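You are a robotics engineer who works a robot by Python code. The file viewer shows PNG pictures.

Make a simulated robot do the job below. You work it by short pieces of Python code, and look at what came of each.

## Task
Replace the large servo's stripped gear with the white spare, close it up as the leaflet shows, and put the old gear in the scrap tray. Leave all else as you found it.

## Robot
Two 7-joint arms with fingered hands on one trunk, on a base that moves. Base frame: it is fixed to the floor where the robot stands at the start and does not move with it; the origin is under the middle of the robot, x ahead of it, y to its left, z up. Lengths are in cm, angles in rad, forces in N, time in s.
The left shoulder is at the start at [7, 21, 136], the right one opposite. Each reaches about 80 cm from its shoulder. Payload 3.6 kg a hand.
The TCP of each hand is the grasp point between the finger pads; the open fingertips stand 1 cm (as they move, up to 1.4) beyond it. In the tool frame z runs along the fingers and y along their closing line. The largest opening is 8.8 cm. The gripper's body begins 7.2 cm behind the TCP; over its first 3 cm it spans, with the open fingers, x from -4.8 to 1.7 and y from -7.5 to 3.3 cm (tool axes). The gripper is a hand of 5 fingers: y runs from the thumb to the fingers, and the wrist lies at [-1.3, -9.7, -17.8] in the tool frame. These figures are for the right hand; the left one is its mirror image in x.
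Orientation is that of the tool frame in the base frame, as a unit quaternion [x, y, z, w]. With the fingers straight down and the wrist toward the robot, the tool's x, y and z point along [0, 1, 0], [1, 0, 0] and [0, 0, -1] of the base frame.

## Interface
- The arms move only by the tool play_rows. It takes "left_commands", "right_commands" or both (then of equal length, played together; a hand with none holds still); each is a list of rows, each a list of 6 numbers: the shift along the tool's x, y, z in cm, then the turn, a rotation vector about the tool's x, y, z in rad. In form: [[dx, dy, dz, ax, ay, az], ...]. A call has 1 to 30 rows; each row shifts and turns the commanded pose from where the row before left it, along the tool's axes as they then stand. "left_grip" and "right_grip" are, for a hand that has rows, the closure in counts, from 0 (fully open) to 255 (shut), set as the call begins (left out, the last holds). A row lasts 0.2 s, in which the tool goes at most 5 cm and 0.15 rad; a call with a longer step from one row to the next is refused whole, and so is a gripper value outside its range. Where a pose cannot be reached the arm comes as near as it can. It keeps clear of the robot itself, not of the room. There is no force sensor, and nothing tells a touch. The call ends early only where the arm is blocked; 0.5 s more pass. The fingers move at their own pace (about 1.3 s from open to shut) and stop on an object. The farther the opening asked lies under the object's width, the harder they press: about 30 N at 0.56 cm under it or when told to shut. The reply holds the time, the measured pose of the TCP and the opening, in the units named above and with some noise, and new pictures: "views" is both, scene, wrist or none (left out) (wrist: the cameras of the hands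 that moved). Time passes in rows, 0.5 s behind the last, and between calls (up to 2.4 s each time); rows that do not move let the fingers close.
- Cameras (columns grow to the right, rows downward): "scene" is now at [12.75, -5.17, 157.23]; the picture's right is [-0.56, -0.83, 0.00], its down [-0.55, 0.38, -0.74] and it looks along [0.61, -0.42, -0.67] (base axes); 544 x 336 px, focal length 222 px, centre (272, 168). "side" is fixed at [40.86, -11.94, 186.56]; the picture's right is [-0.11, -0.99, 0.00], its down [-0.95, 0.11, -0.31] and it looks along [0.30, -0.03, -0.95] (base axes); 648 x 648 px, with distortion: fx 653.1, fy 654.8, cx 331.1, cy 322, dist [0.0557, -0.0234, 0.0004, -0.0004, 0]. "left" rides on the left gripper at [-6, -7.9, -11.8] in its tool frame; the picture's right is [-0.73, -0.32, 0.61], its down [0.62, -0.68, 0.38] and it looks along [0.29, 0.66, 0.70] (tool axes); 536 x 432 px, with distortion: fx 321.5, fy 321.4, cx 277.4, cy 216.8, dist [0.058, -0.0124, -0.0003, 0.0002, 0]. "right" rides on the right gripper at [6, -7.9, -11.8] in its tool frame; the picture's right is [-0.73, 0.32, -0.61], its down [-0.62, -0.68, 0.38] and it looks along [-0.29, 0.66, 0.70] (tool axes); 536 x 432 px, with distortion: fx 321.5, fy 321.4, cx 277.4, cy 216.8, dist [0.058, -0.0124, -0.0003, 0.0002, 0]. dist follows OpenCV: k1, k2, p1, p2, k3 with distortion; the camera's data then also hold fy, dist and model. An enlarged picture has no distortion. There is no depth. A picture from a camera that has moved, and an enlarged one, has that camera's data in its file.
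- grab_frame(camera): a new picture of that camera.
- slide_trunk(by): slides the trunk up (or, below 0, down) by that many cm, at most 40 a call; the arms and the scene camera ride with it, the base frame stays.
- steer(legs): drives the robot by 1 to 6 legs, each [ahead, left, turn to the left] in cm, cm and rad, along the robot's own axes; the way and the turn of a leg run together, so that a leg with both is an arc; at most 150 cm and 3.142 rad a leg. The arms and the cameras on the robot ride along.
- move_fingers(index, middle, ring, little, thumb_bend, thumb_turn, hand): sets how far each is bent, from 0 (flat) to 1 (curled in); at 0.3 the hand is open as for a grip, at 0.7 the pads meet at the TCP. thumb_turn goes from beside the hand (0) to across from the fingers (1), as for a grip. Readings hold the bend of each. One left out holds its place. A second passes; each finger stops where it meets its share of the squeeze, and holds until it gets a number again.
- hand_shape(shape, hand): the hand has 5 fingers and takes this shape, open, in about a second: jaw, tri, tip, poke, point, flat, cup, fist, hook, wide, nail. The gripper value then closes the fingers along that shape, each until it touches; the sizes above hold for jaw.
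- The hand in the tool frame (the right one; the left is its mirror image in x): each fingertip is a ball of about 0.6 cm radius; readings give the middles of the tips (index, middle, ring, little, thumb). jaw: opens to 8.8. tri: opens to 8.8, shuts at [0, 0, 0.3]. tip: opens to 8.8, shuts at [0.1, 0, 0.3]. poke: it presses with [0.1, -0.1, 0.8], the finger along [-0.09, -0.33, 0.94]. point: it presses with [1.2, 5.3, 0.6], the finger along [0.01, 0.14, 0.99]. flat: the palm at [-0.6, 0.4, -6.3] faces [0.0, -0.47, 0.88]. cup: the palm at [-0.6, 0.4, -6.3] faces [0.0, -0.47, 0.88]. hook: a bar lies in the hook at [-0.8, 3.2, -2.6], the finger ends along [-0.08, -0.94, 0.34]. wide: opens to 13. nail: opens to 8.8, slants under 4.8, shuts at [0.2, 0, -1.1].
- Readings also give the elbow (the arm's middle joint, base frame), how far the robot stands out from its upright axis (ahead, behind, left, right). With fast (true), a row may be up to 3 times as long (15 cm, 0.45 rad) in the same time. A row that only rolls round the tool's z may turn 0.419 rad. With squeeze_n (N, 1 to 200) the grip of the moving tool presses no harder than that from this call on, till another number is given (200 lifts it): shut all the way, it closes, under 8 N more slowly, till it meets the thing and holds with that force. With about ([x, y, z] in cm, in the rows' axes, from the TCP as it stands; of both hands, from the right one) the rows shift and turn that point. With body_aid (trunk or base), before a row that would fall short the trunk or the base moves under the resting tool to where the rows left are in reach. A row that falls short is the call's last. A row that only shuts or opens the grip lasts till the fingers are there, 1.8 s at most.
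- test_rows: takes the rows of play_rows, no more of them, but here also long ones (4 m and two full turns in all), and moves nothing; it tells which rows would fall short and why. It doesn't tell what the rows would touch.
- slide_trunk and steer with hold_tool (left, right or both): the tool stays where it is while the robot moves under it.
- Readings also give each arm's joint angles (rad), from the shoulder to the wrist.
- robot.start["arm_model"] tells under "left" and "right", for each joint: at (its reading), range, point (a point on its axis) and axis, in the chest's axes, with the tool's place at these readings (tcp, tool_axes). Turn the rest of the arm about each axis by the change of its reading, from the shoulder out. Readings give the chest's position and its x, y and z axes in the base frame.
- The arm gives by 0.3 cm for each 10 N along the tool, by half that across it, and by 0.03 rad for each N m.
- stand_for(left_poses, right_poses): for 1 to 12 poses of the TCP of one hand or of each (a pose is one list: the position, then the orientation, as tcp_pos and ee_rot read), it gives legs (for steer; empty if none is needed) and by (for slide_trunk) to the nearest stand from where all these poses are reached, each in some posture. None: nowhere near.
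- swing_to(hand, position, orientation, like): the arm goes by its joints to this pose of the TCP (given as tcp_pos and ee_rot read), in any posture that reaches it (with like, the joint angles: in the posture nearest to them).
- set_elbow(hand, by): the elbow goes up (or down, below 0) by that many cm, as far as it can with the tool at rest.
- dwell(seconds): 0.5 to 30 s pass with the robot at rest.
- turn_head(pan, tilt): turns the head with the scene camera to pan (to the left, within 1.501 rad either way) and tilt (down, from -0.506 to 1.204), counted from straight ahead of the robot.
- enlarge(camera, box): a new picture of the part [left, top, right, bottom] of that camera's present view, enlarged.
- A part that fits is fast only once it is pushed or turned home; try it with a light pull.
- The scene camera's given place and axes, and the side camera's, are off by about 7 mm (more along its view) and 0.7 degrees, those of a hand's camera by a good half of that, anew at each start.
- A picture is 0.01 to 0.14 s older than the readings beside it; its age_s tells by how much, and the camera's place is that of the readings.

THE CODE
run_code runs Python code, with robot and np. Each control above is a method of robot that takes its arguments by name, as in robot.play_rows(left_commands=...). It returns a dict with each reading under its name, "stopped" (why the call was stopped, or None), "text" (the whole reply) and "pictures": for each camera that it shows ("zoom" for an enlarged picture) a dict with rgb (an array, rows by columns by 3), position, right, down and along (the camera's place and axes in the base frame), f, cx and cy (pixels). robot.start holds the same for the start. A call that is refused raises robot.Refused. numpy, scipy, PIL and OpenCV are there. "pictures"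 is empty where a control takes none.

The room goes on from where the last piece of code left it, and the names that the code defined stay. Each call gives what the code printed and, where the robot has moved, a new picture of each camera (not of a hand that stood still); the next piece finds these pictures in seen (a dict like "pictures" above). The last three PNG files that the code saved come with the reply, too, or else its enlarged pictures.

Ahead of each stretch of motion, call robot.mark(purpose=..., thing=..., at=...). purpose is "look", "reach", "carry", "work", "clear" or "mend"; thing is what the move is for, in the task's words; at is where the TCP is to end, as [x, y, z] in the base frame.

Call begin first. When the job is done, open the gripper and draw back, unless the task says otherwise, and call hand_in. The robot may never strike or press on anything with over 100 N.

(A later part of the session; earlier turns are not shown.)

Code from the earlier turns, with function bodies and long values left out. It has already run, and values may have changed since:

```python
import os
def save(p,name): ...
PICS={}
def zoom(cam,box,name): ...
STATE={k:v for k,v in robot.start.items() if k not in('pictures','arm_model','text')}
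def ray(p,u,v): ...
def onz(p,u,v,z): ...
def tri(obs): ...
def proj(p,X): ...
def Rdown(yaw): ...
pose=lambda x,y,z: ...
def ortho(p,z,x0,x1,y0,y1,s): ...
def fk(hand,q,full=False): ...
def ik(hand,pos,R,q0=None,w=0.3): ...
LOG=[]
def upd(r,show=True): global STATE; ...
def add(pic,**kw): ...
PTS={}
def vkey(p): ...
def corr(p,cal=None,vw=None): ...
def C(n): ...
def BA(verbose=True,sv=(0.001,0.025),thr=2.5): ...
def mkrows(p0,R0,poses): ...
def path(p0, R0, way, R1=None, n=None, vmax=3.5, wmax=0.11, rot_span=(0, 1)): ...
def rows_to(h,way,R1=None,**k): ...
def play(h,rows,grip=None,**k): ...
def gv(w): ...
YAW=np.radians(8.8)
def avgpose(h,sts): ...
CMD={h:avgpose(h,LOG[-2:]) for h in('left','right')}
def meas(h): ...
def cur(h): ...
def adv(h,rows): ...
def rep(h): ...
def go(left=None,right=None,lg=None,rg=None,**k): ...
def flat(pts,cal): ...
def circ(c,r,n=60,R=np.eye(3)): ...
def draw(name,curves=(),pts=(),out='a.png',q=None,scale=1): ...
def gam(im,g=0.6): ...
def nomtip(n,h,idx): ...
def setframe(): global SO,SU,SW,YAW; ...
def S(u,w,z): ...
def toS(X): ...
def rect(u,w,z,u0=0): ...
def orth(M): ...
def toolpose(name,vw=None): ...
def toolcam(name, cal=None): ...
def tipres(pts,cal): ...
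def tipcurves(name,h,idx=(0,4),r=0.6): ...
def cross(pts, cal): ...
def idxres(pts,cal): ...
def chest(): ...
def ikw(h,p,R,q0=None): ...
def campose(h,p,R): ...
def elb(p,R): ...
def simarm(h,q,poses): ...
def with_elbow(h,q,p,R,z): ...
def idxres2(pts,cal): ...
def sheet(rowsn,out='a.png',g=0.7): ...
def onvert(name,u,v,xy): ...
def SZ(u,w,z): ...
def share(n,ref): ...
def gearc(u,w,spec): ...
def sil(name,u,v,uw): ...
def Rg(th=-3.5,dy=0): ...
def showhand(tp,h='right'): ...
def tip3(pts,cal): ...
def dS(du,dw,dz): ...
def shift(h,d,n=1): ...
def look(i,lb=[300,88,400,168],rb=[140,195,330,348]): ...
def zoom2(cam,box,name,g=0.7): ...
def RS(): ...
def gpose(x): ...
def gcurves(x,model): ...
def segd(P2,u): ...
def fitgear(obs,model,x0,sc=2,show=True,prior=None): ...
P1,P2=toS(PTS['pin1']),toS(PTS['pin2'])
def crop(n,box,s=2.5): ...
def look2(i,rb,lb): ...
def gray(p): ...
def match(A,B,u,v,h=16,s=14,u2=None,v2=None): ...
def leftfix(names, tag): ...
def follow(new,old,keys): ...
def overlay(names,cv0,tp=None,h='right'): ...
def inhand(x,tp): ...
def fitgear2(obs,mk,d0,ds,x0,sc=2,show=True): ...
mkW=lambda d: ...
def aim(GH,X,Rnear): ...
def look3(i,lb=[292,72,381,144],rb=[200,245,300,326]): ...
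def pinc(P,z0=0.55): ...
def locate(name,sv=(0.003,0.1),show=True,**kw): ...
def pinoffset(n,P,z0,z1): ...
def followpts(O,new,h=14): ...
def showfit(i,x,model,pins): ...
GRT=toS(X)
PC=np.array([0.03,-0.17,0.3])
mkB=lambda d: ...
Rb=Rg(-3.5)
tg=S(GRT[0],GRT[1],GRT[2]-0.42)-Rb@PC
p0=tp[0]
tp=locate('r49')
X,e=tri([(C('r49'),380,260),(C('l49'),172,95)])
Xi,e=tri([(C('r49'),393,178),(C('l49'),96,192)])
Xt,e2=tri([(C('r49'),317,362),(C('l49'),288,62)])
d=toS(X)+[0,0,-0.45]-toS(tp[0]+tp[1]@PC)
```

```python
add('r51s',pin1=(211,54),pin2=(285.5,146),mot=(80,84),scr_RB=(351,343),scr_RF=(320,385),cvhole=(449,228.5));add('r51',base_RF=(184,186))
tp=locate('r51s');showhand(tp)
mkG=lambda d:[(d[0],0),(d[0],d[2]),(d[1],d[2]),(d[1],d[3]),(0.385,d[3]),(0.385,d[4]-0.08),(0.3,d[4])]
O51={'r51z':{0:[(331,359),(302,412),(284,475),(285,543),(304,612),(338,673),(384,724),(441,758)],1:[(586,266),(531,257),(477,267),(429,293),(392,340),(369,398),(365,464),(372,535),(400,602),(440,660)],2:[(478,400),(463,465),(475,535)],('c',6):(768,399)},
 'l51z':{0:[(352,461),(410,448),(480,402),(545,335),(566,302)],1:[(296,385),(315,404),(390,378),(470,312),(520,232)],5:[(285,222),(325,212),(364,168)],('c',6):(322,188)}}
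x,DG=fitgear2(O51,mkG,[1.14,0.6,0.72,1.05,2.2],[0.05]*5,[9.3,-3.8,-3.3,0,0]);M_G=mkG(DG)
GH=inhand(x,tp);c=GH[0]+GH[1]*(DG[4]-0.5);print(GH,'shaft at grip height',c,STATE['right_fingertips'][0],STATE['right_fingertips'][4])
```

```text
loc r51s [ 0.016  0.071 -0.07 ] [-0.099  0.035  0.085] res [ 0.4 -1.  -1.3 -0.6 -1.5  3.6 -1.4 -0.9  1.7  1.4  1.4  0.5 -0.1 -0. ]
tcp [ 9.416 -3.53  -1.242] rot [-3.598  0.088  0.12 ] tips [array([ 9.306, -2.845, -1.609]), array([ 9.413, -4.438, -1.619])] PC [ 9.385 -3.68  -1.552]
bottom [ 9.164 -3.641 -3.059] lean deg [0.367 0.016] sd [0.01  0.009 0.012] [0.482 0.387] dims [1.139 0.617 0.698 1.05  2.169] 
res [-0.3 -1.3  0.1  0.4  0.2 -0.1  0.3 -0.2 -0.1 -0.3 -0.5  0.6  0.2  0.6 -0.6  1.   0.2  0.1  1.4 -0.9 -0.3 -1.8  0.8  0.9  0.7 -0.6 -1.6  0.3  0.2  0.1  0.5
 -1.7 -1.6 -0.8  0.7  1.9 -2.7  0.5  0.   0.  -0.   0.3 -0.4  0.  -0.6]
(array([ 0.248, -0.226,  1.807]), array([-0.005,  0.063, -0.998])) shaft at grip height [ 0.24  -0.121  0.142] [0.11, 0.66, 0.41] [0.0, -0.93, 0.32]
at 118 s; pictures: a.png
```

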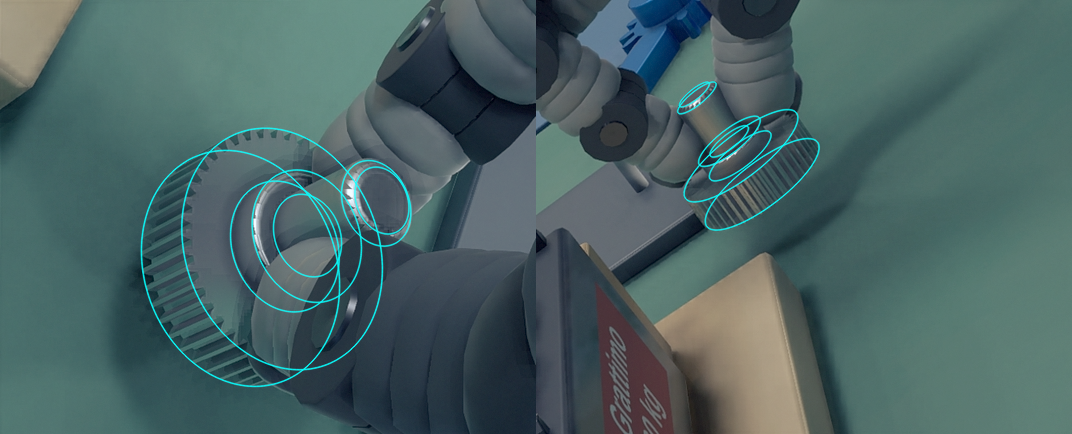

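```python
CMD['right']=tp;p0,R0=tp
tg,Rt=aim(GH,S(P2[0],P2[1],P2[2]+0.45),Rdown(YAW))
way=[p0+[0,0,3.5],S(6.5,-2,5.9),tg+[0,0,1.0],tg]
print([toS(p).round(1).tolist() for p,R in path(p0,R0,way,Rt,n=12)])
r=go(right=rows_to('right',way,Rt,n=12))
look3(52)
```

```text
[[9.4, -3.5, -1.0], [9.4, -3.5, -0.2], [9.4, -3.5, 1.0], [9.0, -3.3, 2.4], [8.2, -2.9, 3.8], [7.0, -2.3, 4.9], [5.6, -1.6, 5.7], [4.1, -1.0, 6.1], [2.7, -0.4, 6.2], [1.6, -0.0, 6.2], [1.3, 0.1, 5.5], [1.3, 0.1, 5.3]]
right t 121.3 tcp [65.62 -9.25 89.45] yaw 8.69 meas-cmd [ 0.071  0.022 -0.013] [ 0.233  0.158 -0.082] w 0.14
   q [-0.147, 0.284, -0.52, 1.958, -0.239, -1.096, 0.651] tips [[0.11, 0.66, 0.41], [-0.64, -0.37, -4.73], [-2.18, -0.37, -5.25], [-3.1, -0.65, -5.6], [0.08, -0.94, 0.35]] bend [0.68, 0.99, 1.0, 1.0, 0.68, 1.0]
["right joints allow a turn about the tool's z of: [0.698, -4.538]"]
leftfix 14 moved [-0.003  0.049  0.076] [-0.051 -0.023 -0.013] res px 2.3
at 121 s; pictures: scene, right, side, r52a.png, r52.png, l52.png
```

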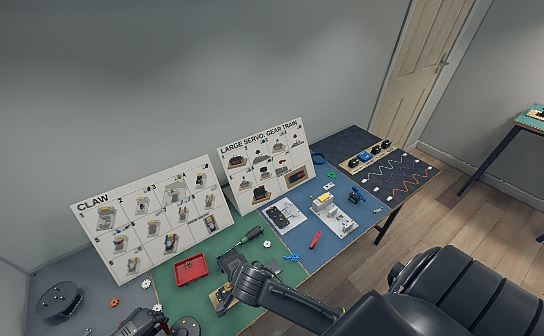

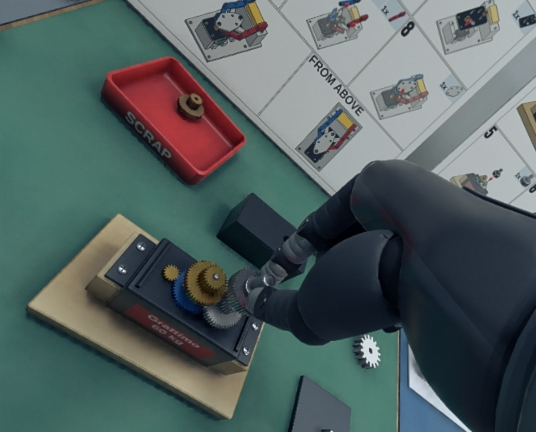

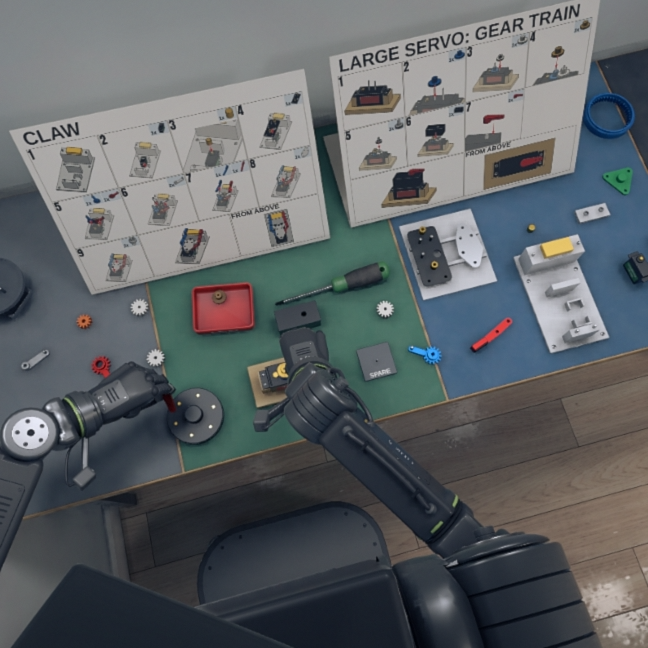

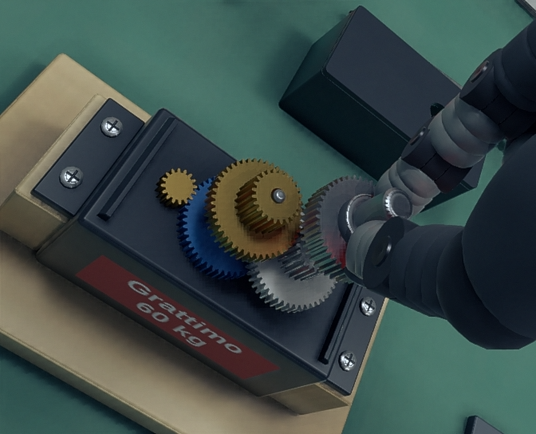

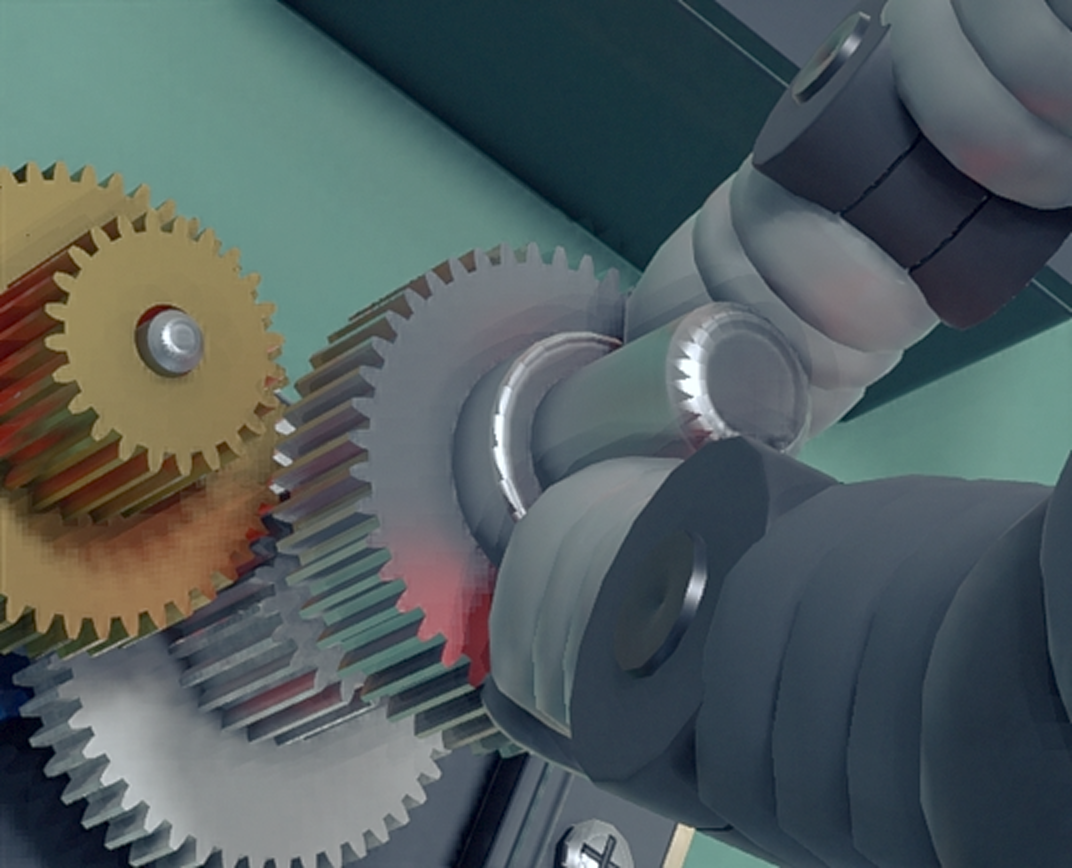

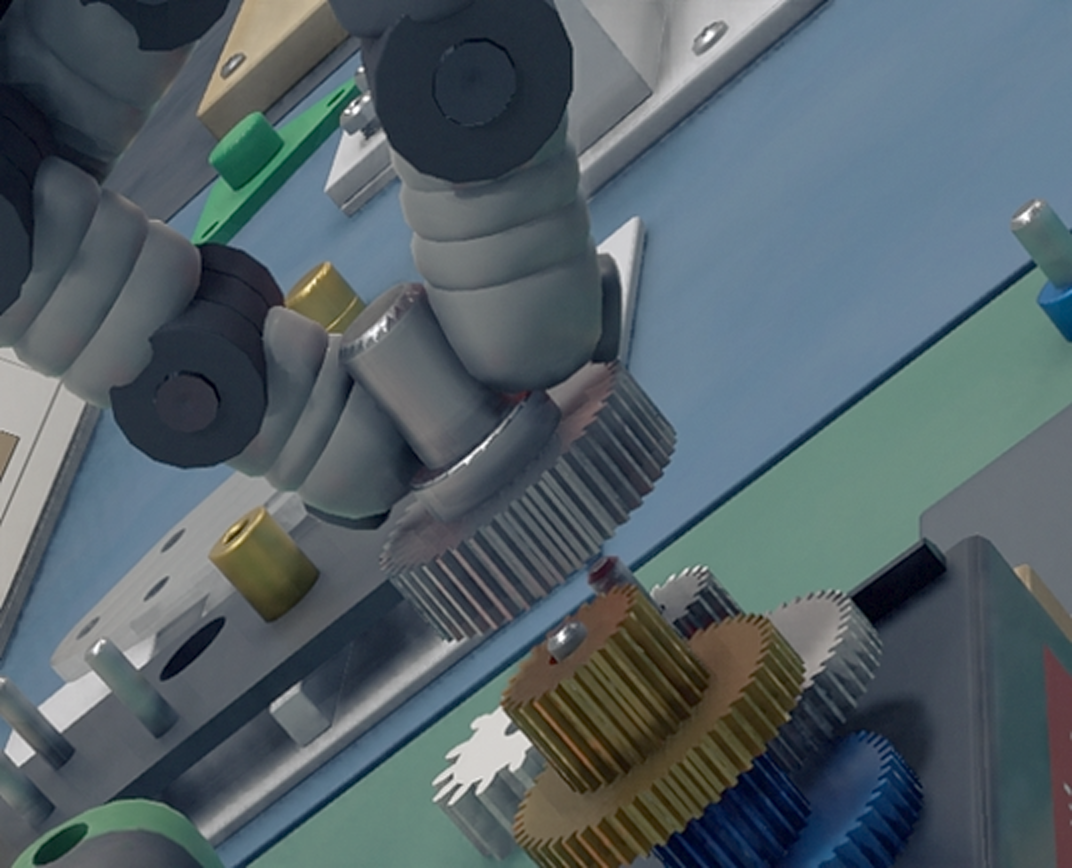

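```python
add('r52a',scr_LB=(112,126),scr_LF=(71,177),scr_RF=(348.5,359.5),scr_RB=(368.5,305),base_LB=(63,52));add('r52',pin1=(90,169.5))
tp=locate('r52');showhand(tp)
O52={'r52':{0:[(327,339),(296,389),(276,452),(274,518),(289,586),(320,646),(364,699),(418,734)],1:[(588,256),(534,244),(479,251),(430,273),(389,316),(362,372),(352,437),(358,508),(381,574),(418,636)],2:[(468,385),(453,450),(465,520)],('c',6):(754,381)},
 'l52':{0:[(452,641),(510,617),(590,553),(650,485),(677,440)],1:[(381,560),(397,573),(470,540),(550,470),(620,363)],5:[(341,356),(380,337),(420,288)],('c',6):(380,318)}}
x,_=fitgear2(O52,mkG,DG,[0.015]*5,[1.1,0,3.45,0,0],show=False);print('pin',P2,inhand(x,tp))
showfit(52,x,M_G,pinc(P2,2.4)+pinc(P1,3.1))
```

```text
loc r52 [-0.082 -0.035 -0.083] [ 0.009  0.126 -0.027] res [ 0.6  0.7  0.6  0.5  1.5 -0.4  0.4 -0.2 -0.8  0.1 -0.7 -0.2]
tcp [1.408 0.156 5.253] rot [-3.525 -0.174  0.118] tips [array([1.3  , 0.84 , 4.884]), array([ 1.327, -0.76 ,  4.846])] PC [1.378 0.005 4.943]
bottom [1.101 0.082 3.432] lean deg [-0.386 -0.276] sd [0.01  0.008 0.009] [0.432 0.339] dims [1.138 0.613 0.687 1.05  2.173] 
res [ 0.3 -0.6  0.2  0.7  0.8  0.  -0.  -1.4  0.4  0.  -1.  -0.3 -0.4 -0.  -0.1  0.3  0.   0.7  2.  -1.  -0.8 -0.8  2.2  0.1 -0.2 -0.6 -0.9  1.   0.1 -1.   1.
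  0.7  0.7 -0.3 -0.7  0.2 -3.8 -0.7 -0.  -0.  -0.  -0.3 -0.7  0.   0.2]
pin [ 1.108 -0.007  2.988] (array([ 0.312, -0.187,  1.812]), array([ 0.004,  0.057, -0.998]))
at 121 s; pictures: a.png, b.png
```

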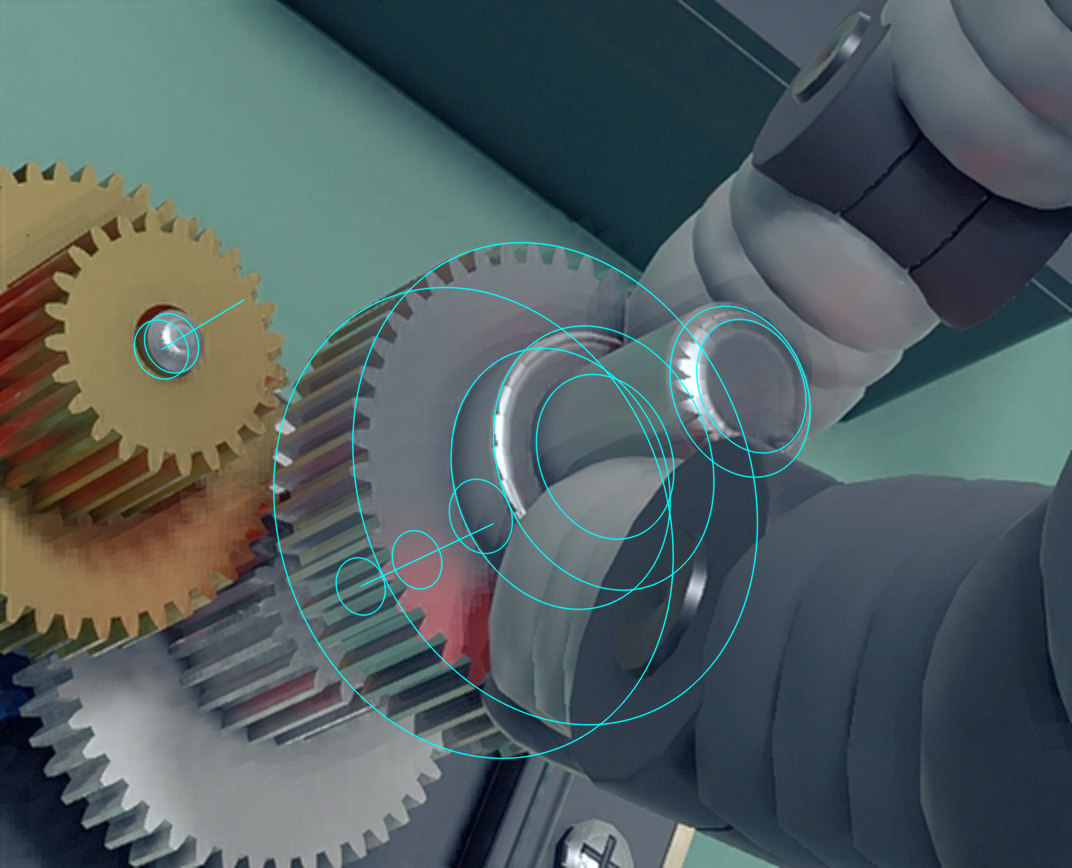

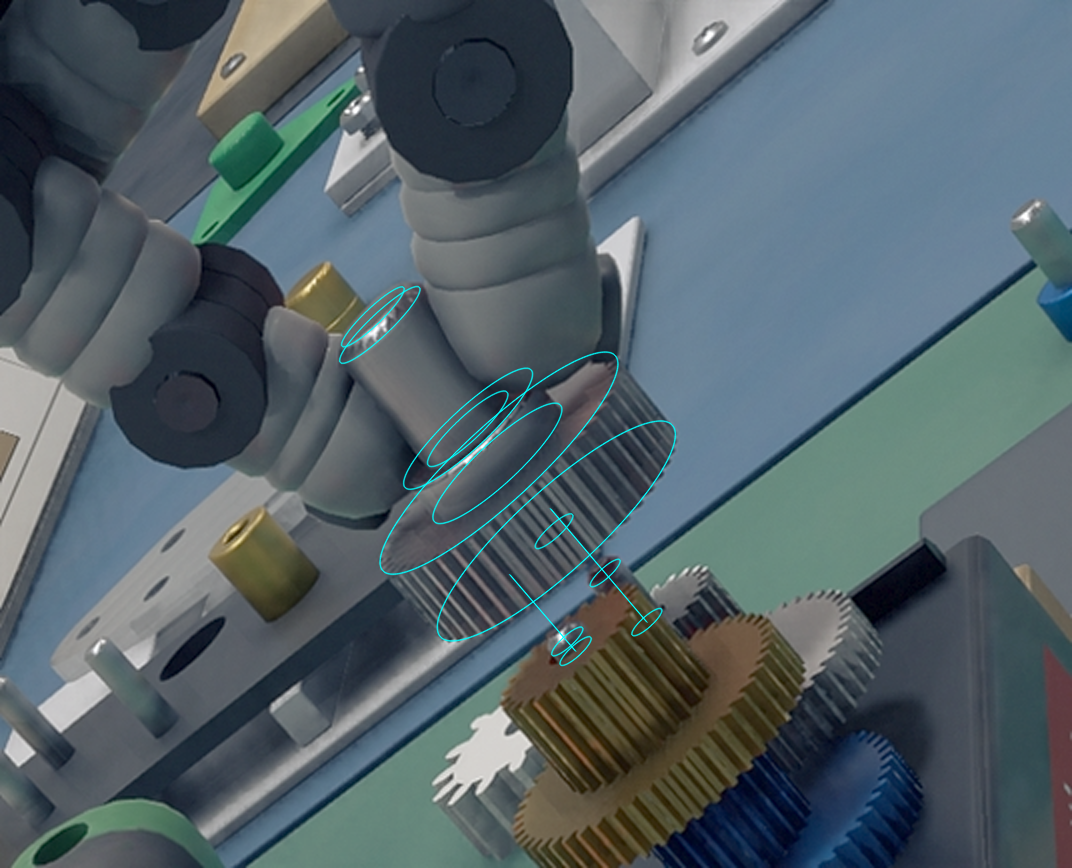

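```python
CMD['right']=tp
r=go(right=shift('right',dS(0.01,-0.085,-0.22),2))
look3(53)
follow('r53a','r52a',['scr_LB','scr_LF','scr_RF','scr_RB','base_LB']);follow('r53','r52',['pin1'])
tp=locate('r53');showhand(tp)
O53=followpts(O52,['r53','l53'])
x,_=fitgear2(O53,mkG,DG,[0.015]*5,x,show=False);print('pin',P2,inhand(x,tp))
showfit(53,x,M_G,pinc(P2,2.4)+pinc(P1,3.1))
```

```text
right t 122.2 tcp [65.56 -9.45 89.32] yaw 8.69 meas-cmd [ 0.033 -0.103  0.082] [0.143 0.052 0.033] w 0.14
   q [-0.148, 0.284, -0.52, 1.951, -0.241, -1.089, 0.653] tips [[0.11, 0.66, 0.41], [-0.64, -0.37, -4.73], [-2.18, -0.37, -5.25], [-3.1, -0.65, -5.6], [0.08, -0.94, 0.35]] bend [0.68, 0.99, 1.0, 1.0, 0.68, 1.0]
["right joints allow a turn about the tool's z of: [0.873, -4.538]"]
leftfix 14 moved [-0.021  0.024  0.063] [-0.047 -0.027 -0.022] res px 2.5
loc r53 [-0.078  0.012 -0.124] [-0.045  0.106 -0.006] res [ 0.6  0.8  0.6  0.7  1.4 -0.4  0.4 -0.2 -1.  -0.  -0.7 -0.2]
tcp [1.432 0.128 5.032] rot [-3.565 -0.185  0.101] tips [array([1.324, 0.812, 4.663]), array([ 1.351, -0.788,  4.624])] PC [ 1.402 -0.023  4.722]
r53 shift [-0.213 -0.176] 0.9927759170532227
l53 shift [22.542 19.184] 0.9944339990615845
bottom [1.124 0.053 3.21 ] lean deg [-0.365 -0.291] sd [0.01  0.008 0.009] [0.435 0.341] dims [1.138 0.613 0.687 1.05  2.175] 
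res [ 0.3 -0.6  0.2  0.6  0.8 -0.  -0.1 -1.5  0.5  0.1 -0.9 -0.3 -0.4 -0.  -0.1  0.3  0.   0.7  2.  -1.  -0.8 -0.6  2.2  0.4 -0.  -0.6 -0.9  1.3 -0.3 -0.8  0.9
  0.5  0.9 -0.3 -1.   0.4 -3.8 -0.5 -0.  -0.  -0.  -0.3 -0.7  0.   0.4]
pin [ 1.108 -0.007  2.988] (array([ 0.313, -0.188,  1.812]), array([ 0.003,  0.057, -0.998]))
at 122 s; pictures: scene, side, a.png, b.png
```

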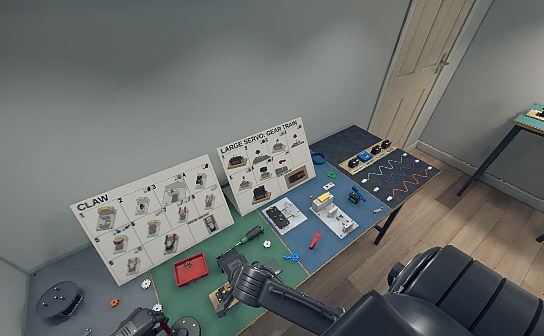

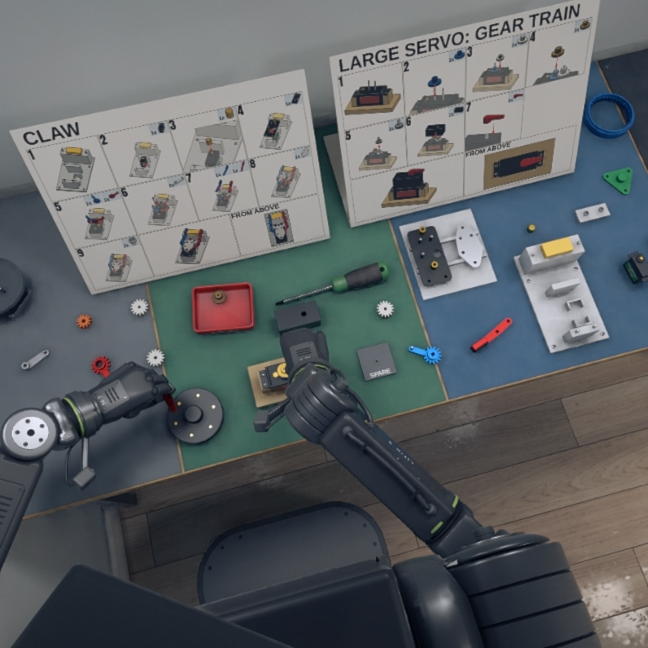

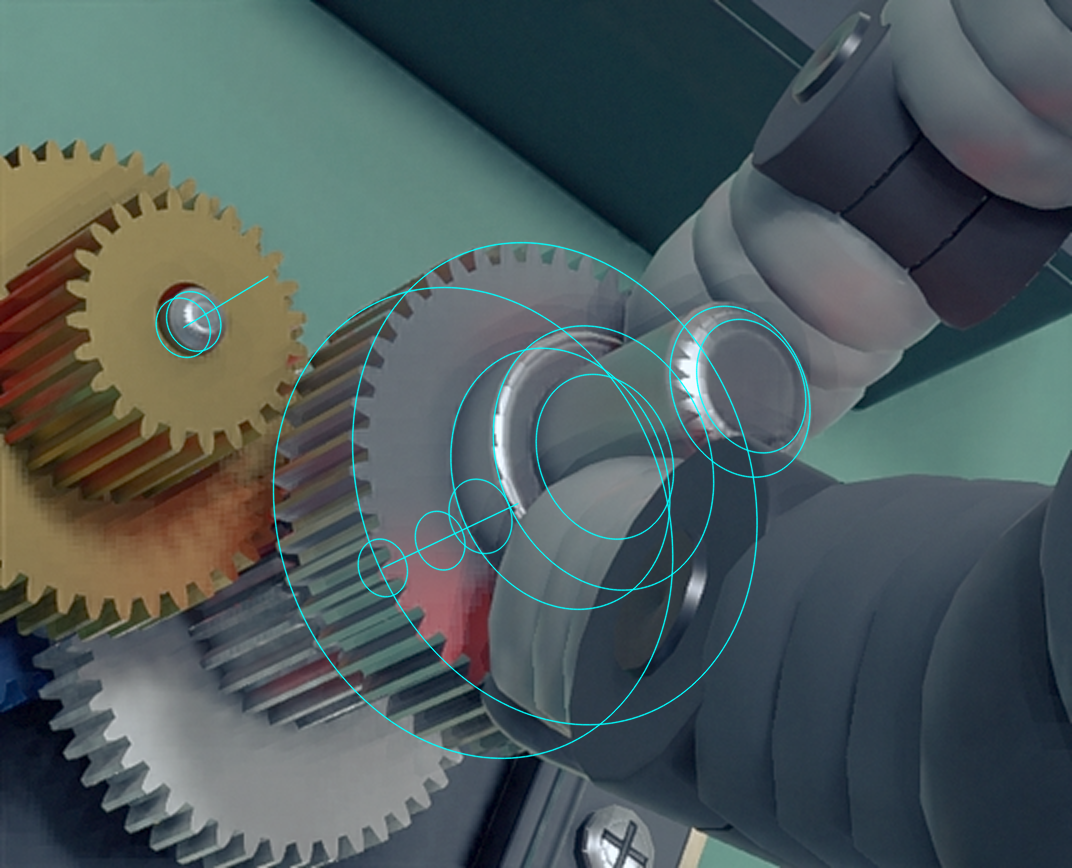

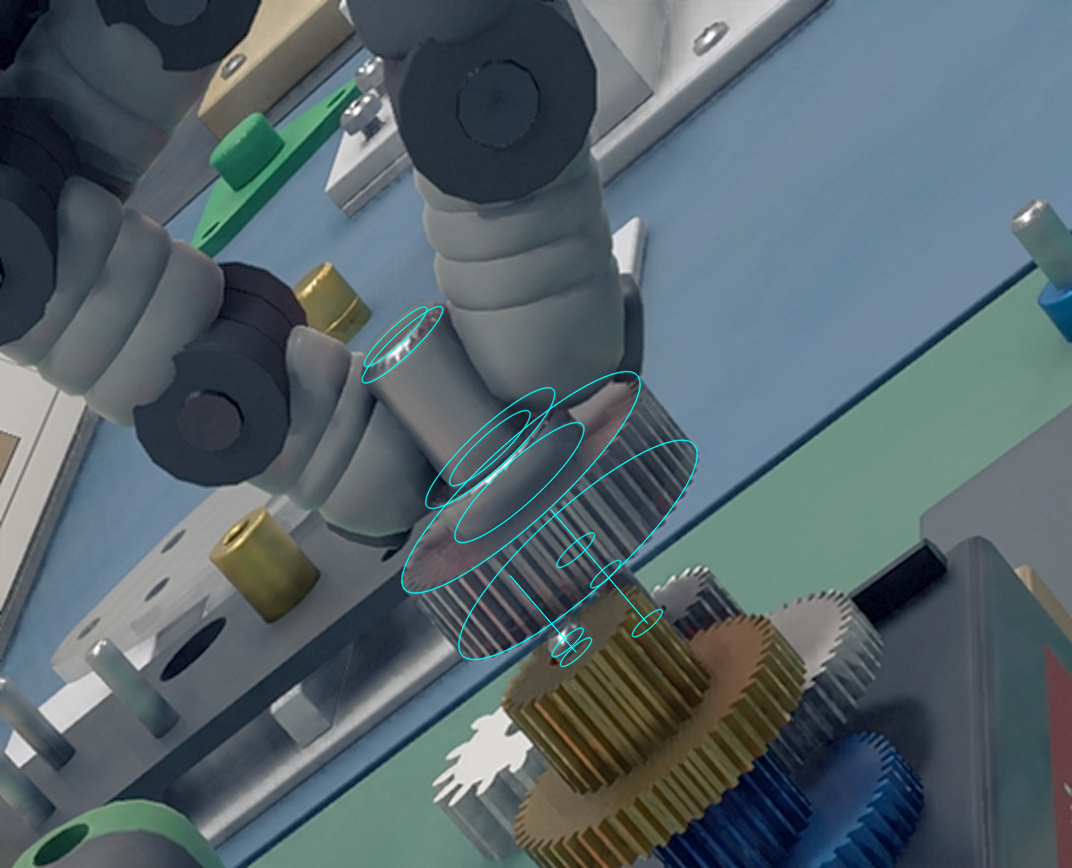

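```python
CMD['right']=tp
robot.mark(purpose='work',thing='grey output gear',at=list(tp[0]+[0,0,-0.82]))
r=go(right=shift('right',dS(-0.01,-0.035,-0.07),1)+shift('right',dS(0,0,-0.45),3))
look3(54,lb=[300,84,389,156])
```

```text
right t 123.5 tcp [65.64 -9.41 88.66] yaw 8.69 meas-cmd [ 0.091 -0.063 -0.057] [0.148 0.094 0.017] w 0.14
   q [-0.147, 0.293, -0.531, 1.936, -0.246, -1.075, 0.672] tips [[0.11, 0.66, 0.41], [-0.64, -0.37, -4.73], [-2.18, -0.37, -5.25], [-3.1, -0.65, -5.6], [0.08, -0.94, 0.35]] bend [0.68, 0.99, 1.0, 1.0, 0.68, 1.0]
["right joints allow a turn about the tool's z of: [0.873, -4.538]"]
leftfix 14 moved [-0.023  0.056  0.074] [-0.04  -0.025 -0.016] res px 2.24
at 123 s; pictures: scene, right, side, r54a.png, r54.png, l54.png
```

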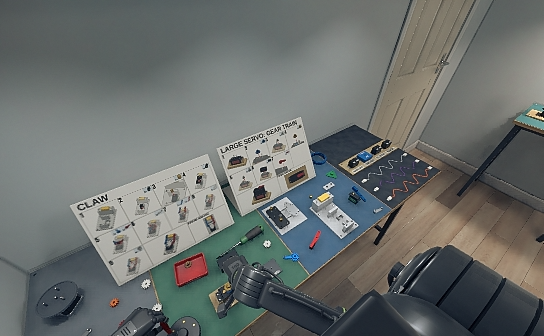

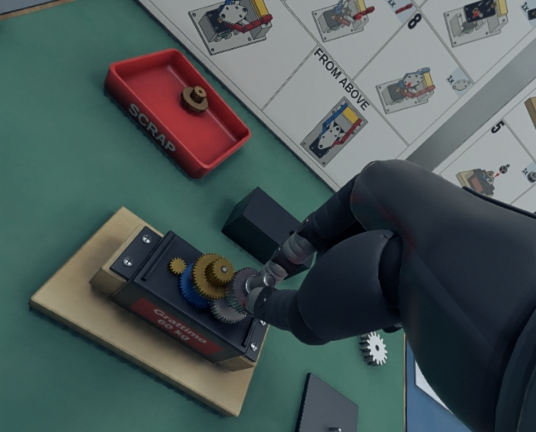

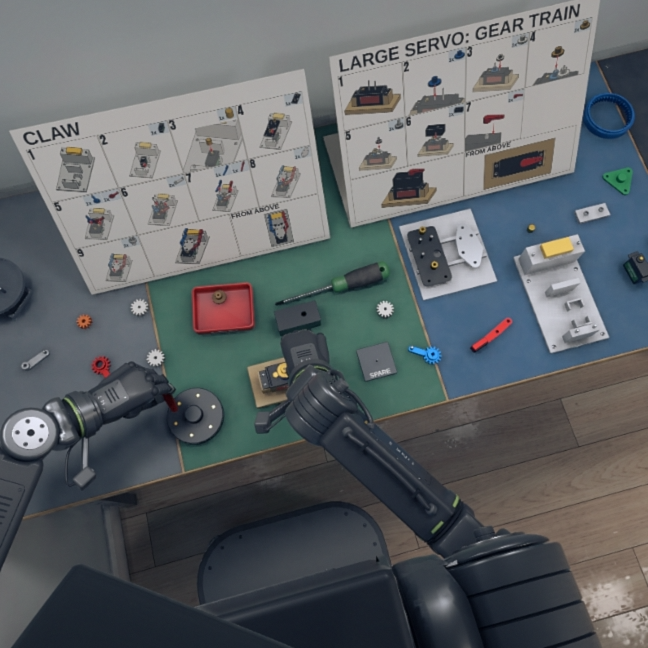

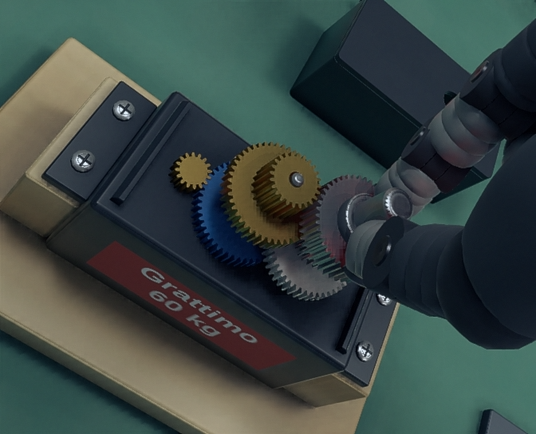

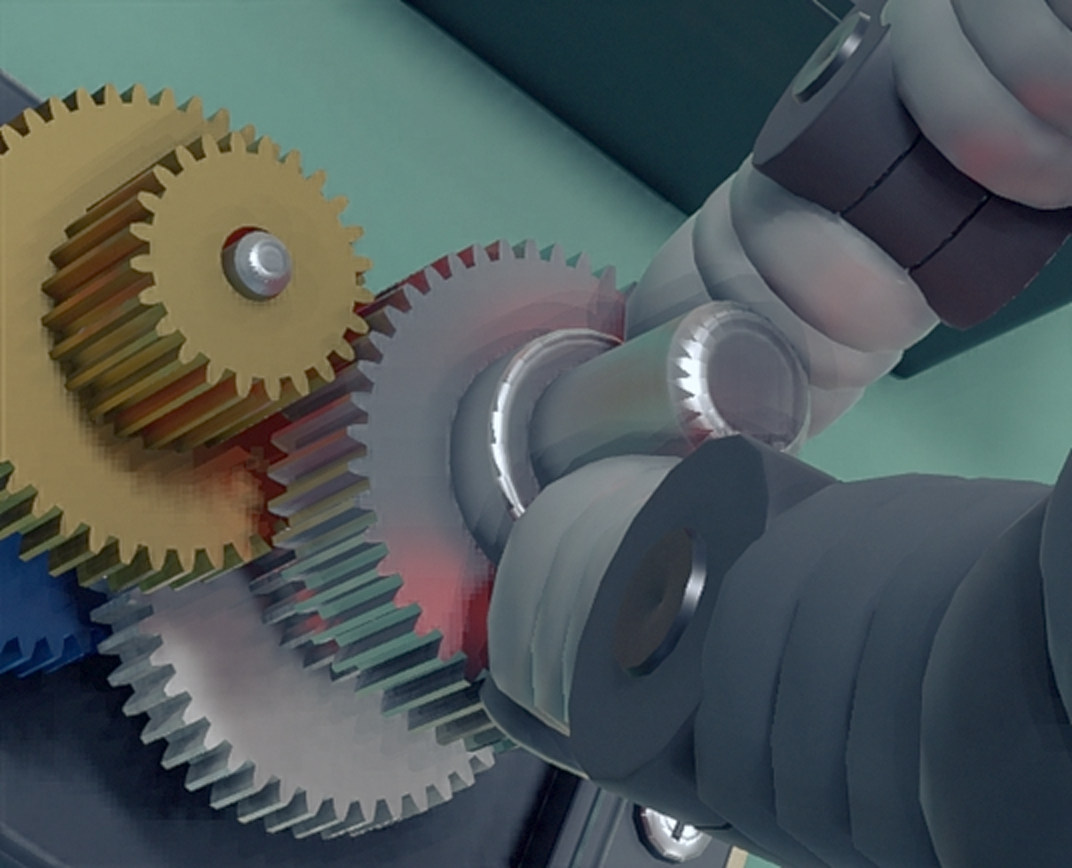

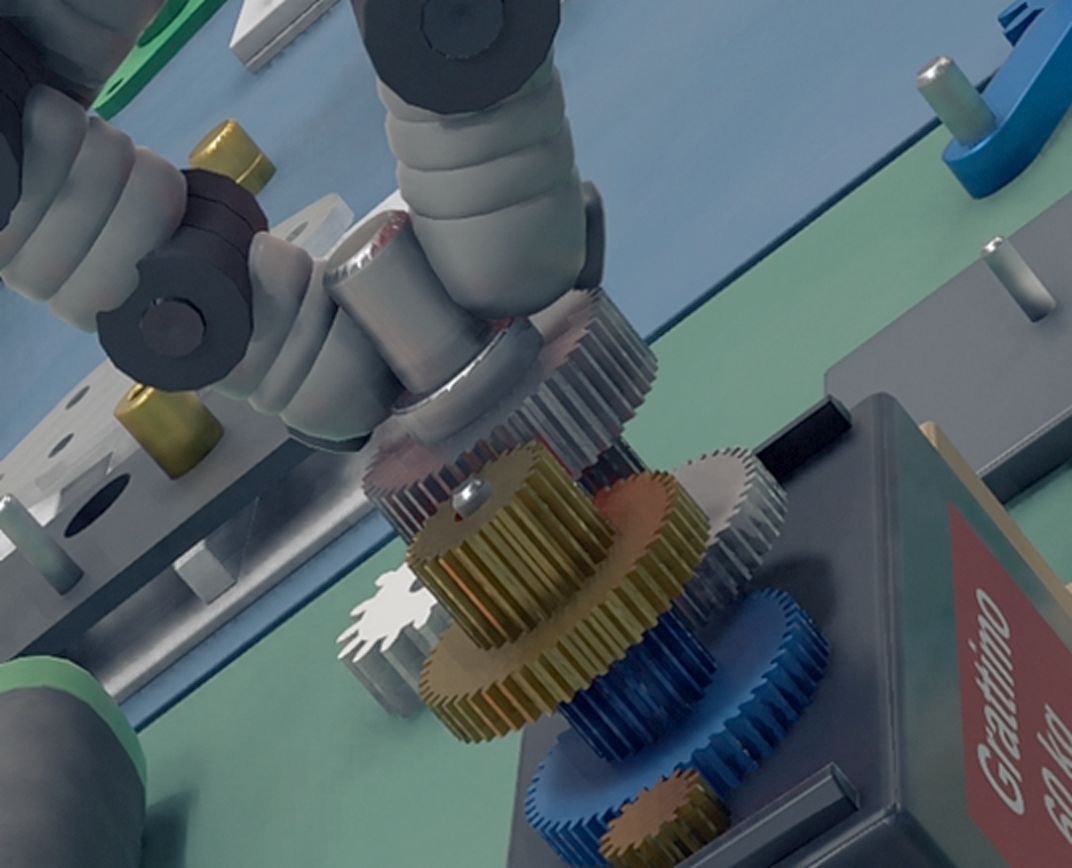

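```python
r=go(right=shift('right',dS(0,0,-0.3),2))
robot.mark(purpose='clear',thing='grey output gear',at=list(CMD['right'][0]+[0,0,3]))
r=go(right=[[0]*6],rg=gv(2.6))
zoom('left',[315,98,404,170],'l55');leftfix(['l55'],55);zoom('right',[140,195,330,348],'r55');zoom('right',[90,190,330,384],'r55a')
sheet([('l14','l55'),('r15','r55')]);os.remove('r55a.png')
```

```text
right t 124.3 tcp [65.51 -9.28 88.46] yaw 8.69 meas-cmd [-0.039  0.067  0.043] [0.148 0.094 0.017] w 0.11
   q [-0.145, 0.29, -0.534, 1.927, -0.25, -1.07, 0.675] tips [[0.11, 0.66, 0.41], [-0.64, -0.37, -4.73], [-2.18, -0.37, -5.25], [-3.1, -0.65, -5.6], [0.07, -0.88, 0.23]] bend [0.68, 0.99, 1.0, 1.0, 0.69, 1.0]
["right joints allow a turn about the tool's z of: [0.698, -4.538]"]
right t 126.2 tcp [65.47 -9.28 88.41] yaw 8.69 meas-cmd [-0.079  0.067 -0.007] [0.148 0.094 0.017] w 2.63
   q [-0.147, 0.291, -0.534, 1.927, -0.25, -1.068, 0.677] tips [[-0.04, 1.9, 0.26], [-0.67, -0.26, -3.91], [-2.15, -0.64, -4.73], [-3.08, -0.74, -5.17], [0.02, -2.0, 0.29]] bend [0.57, 0.93, 0.96, 0.97, 0.59, 1.0]
["right joints allow a turn about the tool's z of: [0.698, -4.538]"]
leftfix 14 moved [-0.008  0.051  0.07 ] [-0.048 -0.023 -0.008] res px 2.31
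at 126 s; pictures: scene, right, side, a.png
```

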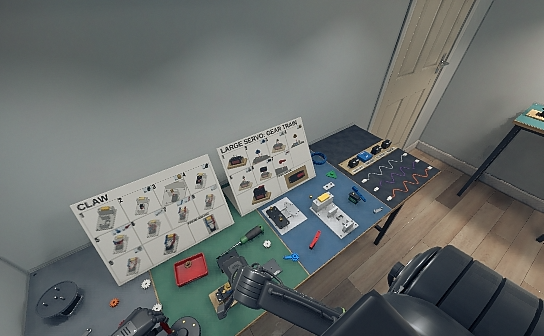

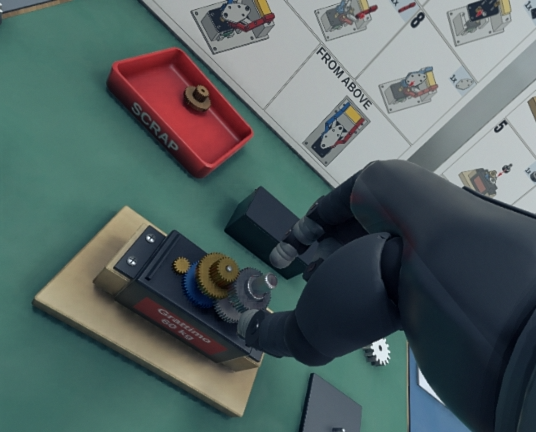

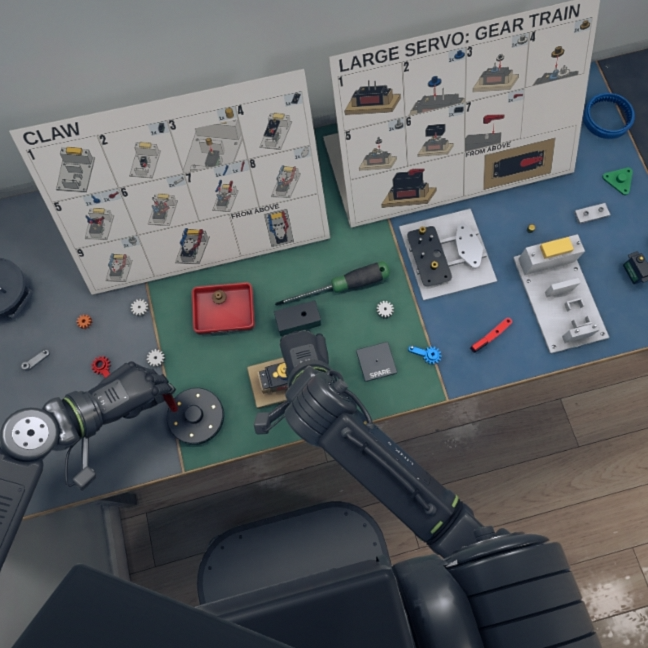

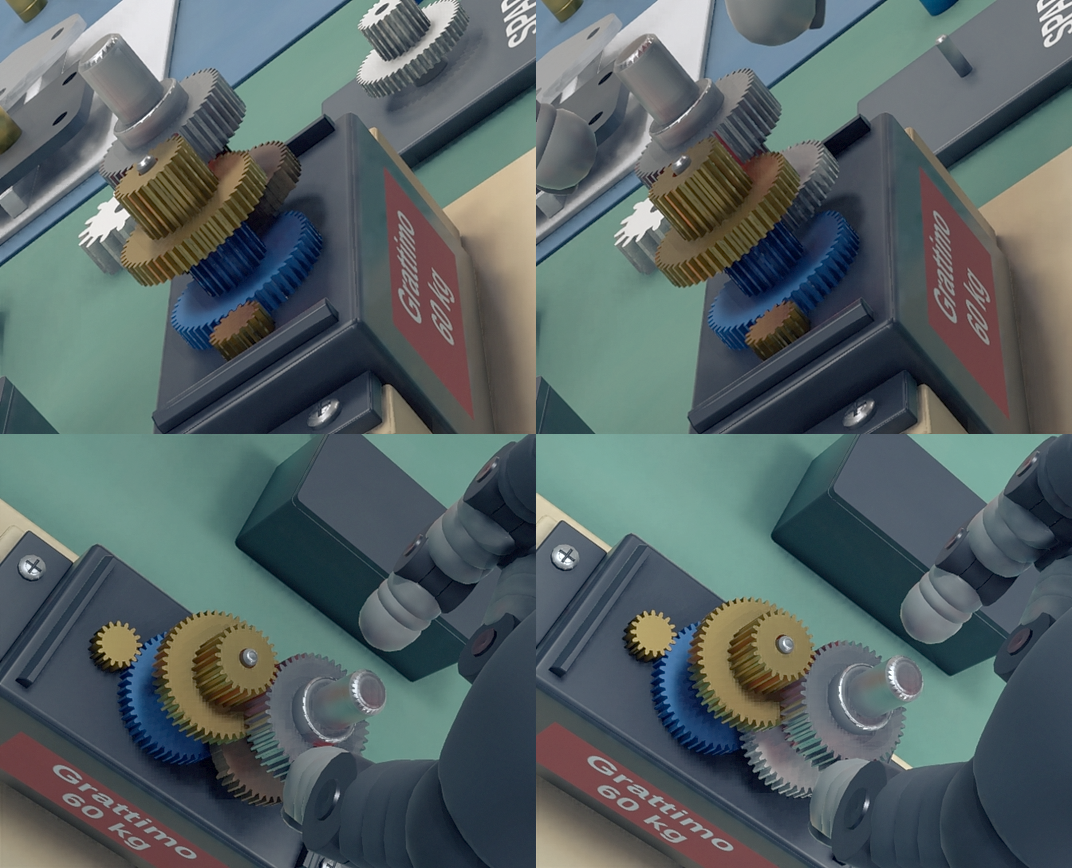

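```python
p=robot.grab_frame(camera='side')['pictures']['side']; save(p,'side_now.png')
zoom('side',[200,230,420,450],'s60')
p=robot.grab_frame(camera='right')['pictures']['right']; save(p,'right_now.png')
for i,s in enumerate(LOG):
    if s.get('right_shape')=='tri': print(i,s['time'],s['right_tcp_pos'],s['right_grip_width'],s['right_fingertips'])
print([ (n,PICS[n]['st']['time']) for n in PICS if 'st' in PICS[n] and PICS[n]['st'].get('right_shape')=='tri'])
```

```text
9 22.1 [65.37, -26.06, 92.17] 8.6 [[0.65, 4.9, 0.14], [-0.7, 5.01, 0.24], [-2.11, -0.59, -4.37], [-3.06, -0.82, -4.69], [-0.02, -4.99, 0.03]]
10 26.5 [65.49, -7.79, 86.82] 5.75 [[0.67, 3.44, 0.38], [-0.69, 3.41, 0.29], [-2.17, -0.54, -4.65], [-3.0, -0.69, -5.21], [-0.01, -3.49, 0.27]]
11 28.2 [65.48, -7.81, 86.78] 3.04 [[0.72, 1.99, 0.42], [-0.82, 2.01, 0.26], [-2.11, -0.64, -4.7], [-2.99, -0.65, -5.28], [0.03, -2.42, 0.18]]
12 29.6 [65.38, -7.76, 88.1] 2.78 [[0.72, 1.99, 0.42], [-0.75, 1.96, 0.4], [-2.1, -0.48, -5.42], [-3.08, -0.53, -5.85], [-0.01, -2.45, 0.26]]
13 33.5 [75.15, -9.93, 82.47] 2.8 [[0.72, 1.99, 0.42], [-0.75, 1.96, 0.4], [-2.1, -0.46, -5.53], [-3.11, -0.47, -5.9], [-0.01, -2.45, 0.26]]
14 34.2 [75.13, -9.96, 82.15] 2.83 [[0.72, 1.99, 0.42], [-0.75, 1.96, 0.4], [-2.1, -0.46, -5.53], [-3.11, -0.47, -5.9], [-0.01, -2.45, 0.26]]
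15 36.1 [75.12, -9.98, 82.15] 5.46 [[0.72, 3.28, 0.4], [-0.69, 3.4, 0.3], [-2.04, -0.58, -4.71], [-2.96, -0.54, -5.3], [-0.02, -3.32, 0.26]]
16 37.9 [71.63, -9.65, 91.89] 5.46 [[0.72, 3.28, 0.4], [-0.69, 3.4, 0.3], [-2.04, -0.58, -4.71], [-3.12, -0.71, -5.26], [-0.02, -3.32, 0.26]]
[('r8', 26.5), ('l8', 26.5), ('r8a', 26.5), ('l8a', 26.5), ('l8b', 26.5), ('r9', 28.2), ('l9', 28.2), ('r10', 29.6), ('l10', 29.6), ('r11', 33.5), ('l11', 33.5), ('l11g', 33.5), ('r12', 34.2), ('r13', 36.1), ('r14', 37.9), ('s14', 37.9), ('r14a', 37.9), ('r14b', 37.9), ('l14', 37.9), ('l14s', 37.9)]
at 126 s; pictures: side_now.png, s60.png, right_now.png
```

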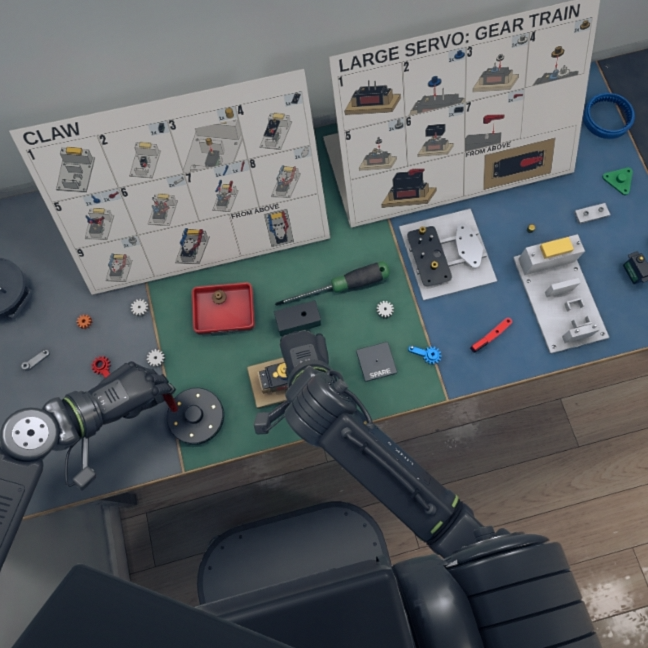

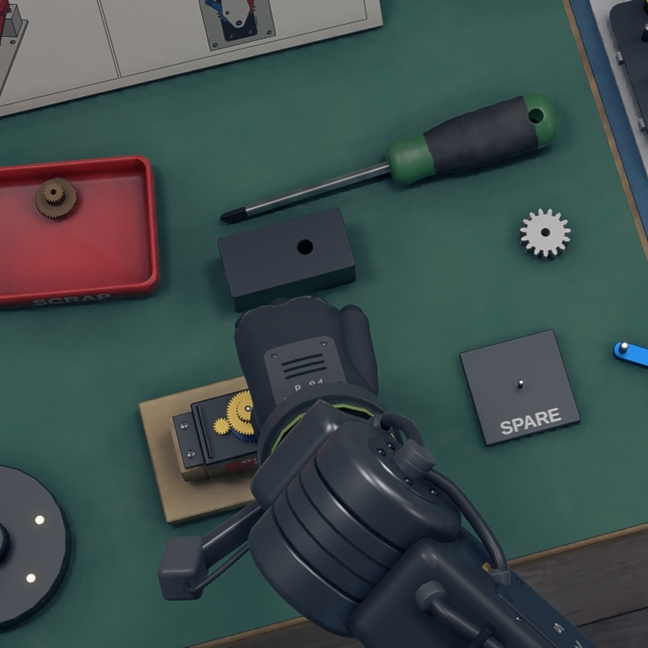

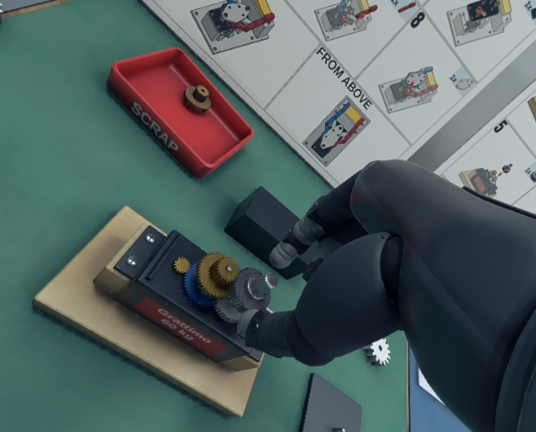

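```python
zoom('side',[400,70,600,215],'leaf_a')
zoom('side',[470,120,570,200],'leaf_b')
save(PICS['r12'],'r12.png')
print(PICS['r12']['rgb'].shape,PICS['r12']['f'])
```

```text
(434, 536, 3) 648.1
at 126 s; pictures: leaf_a.png, leaf_b.png, r12.png
```

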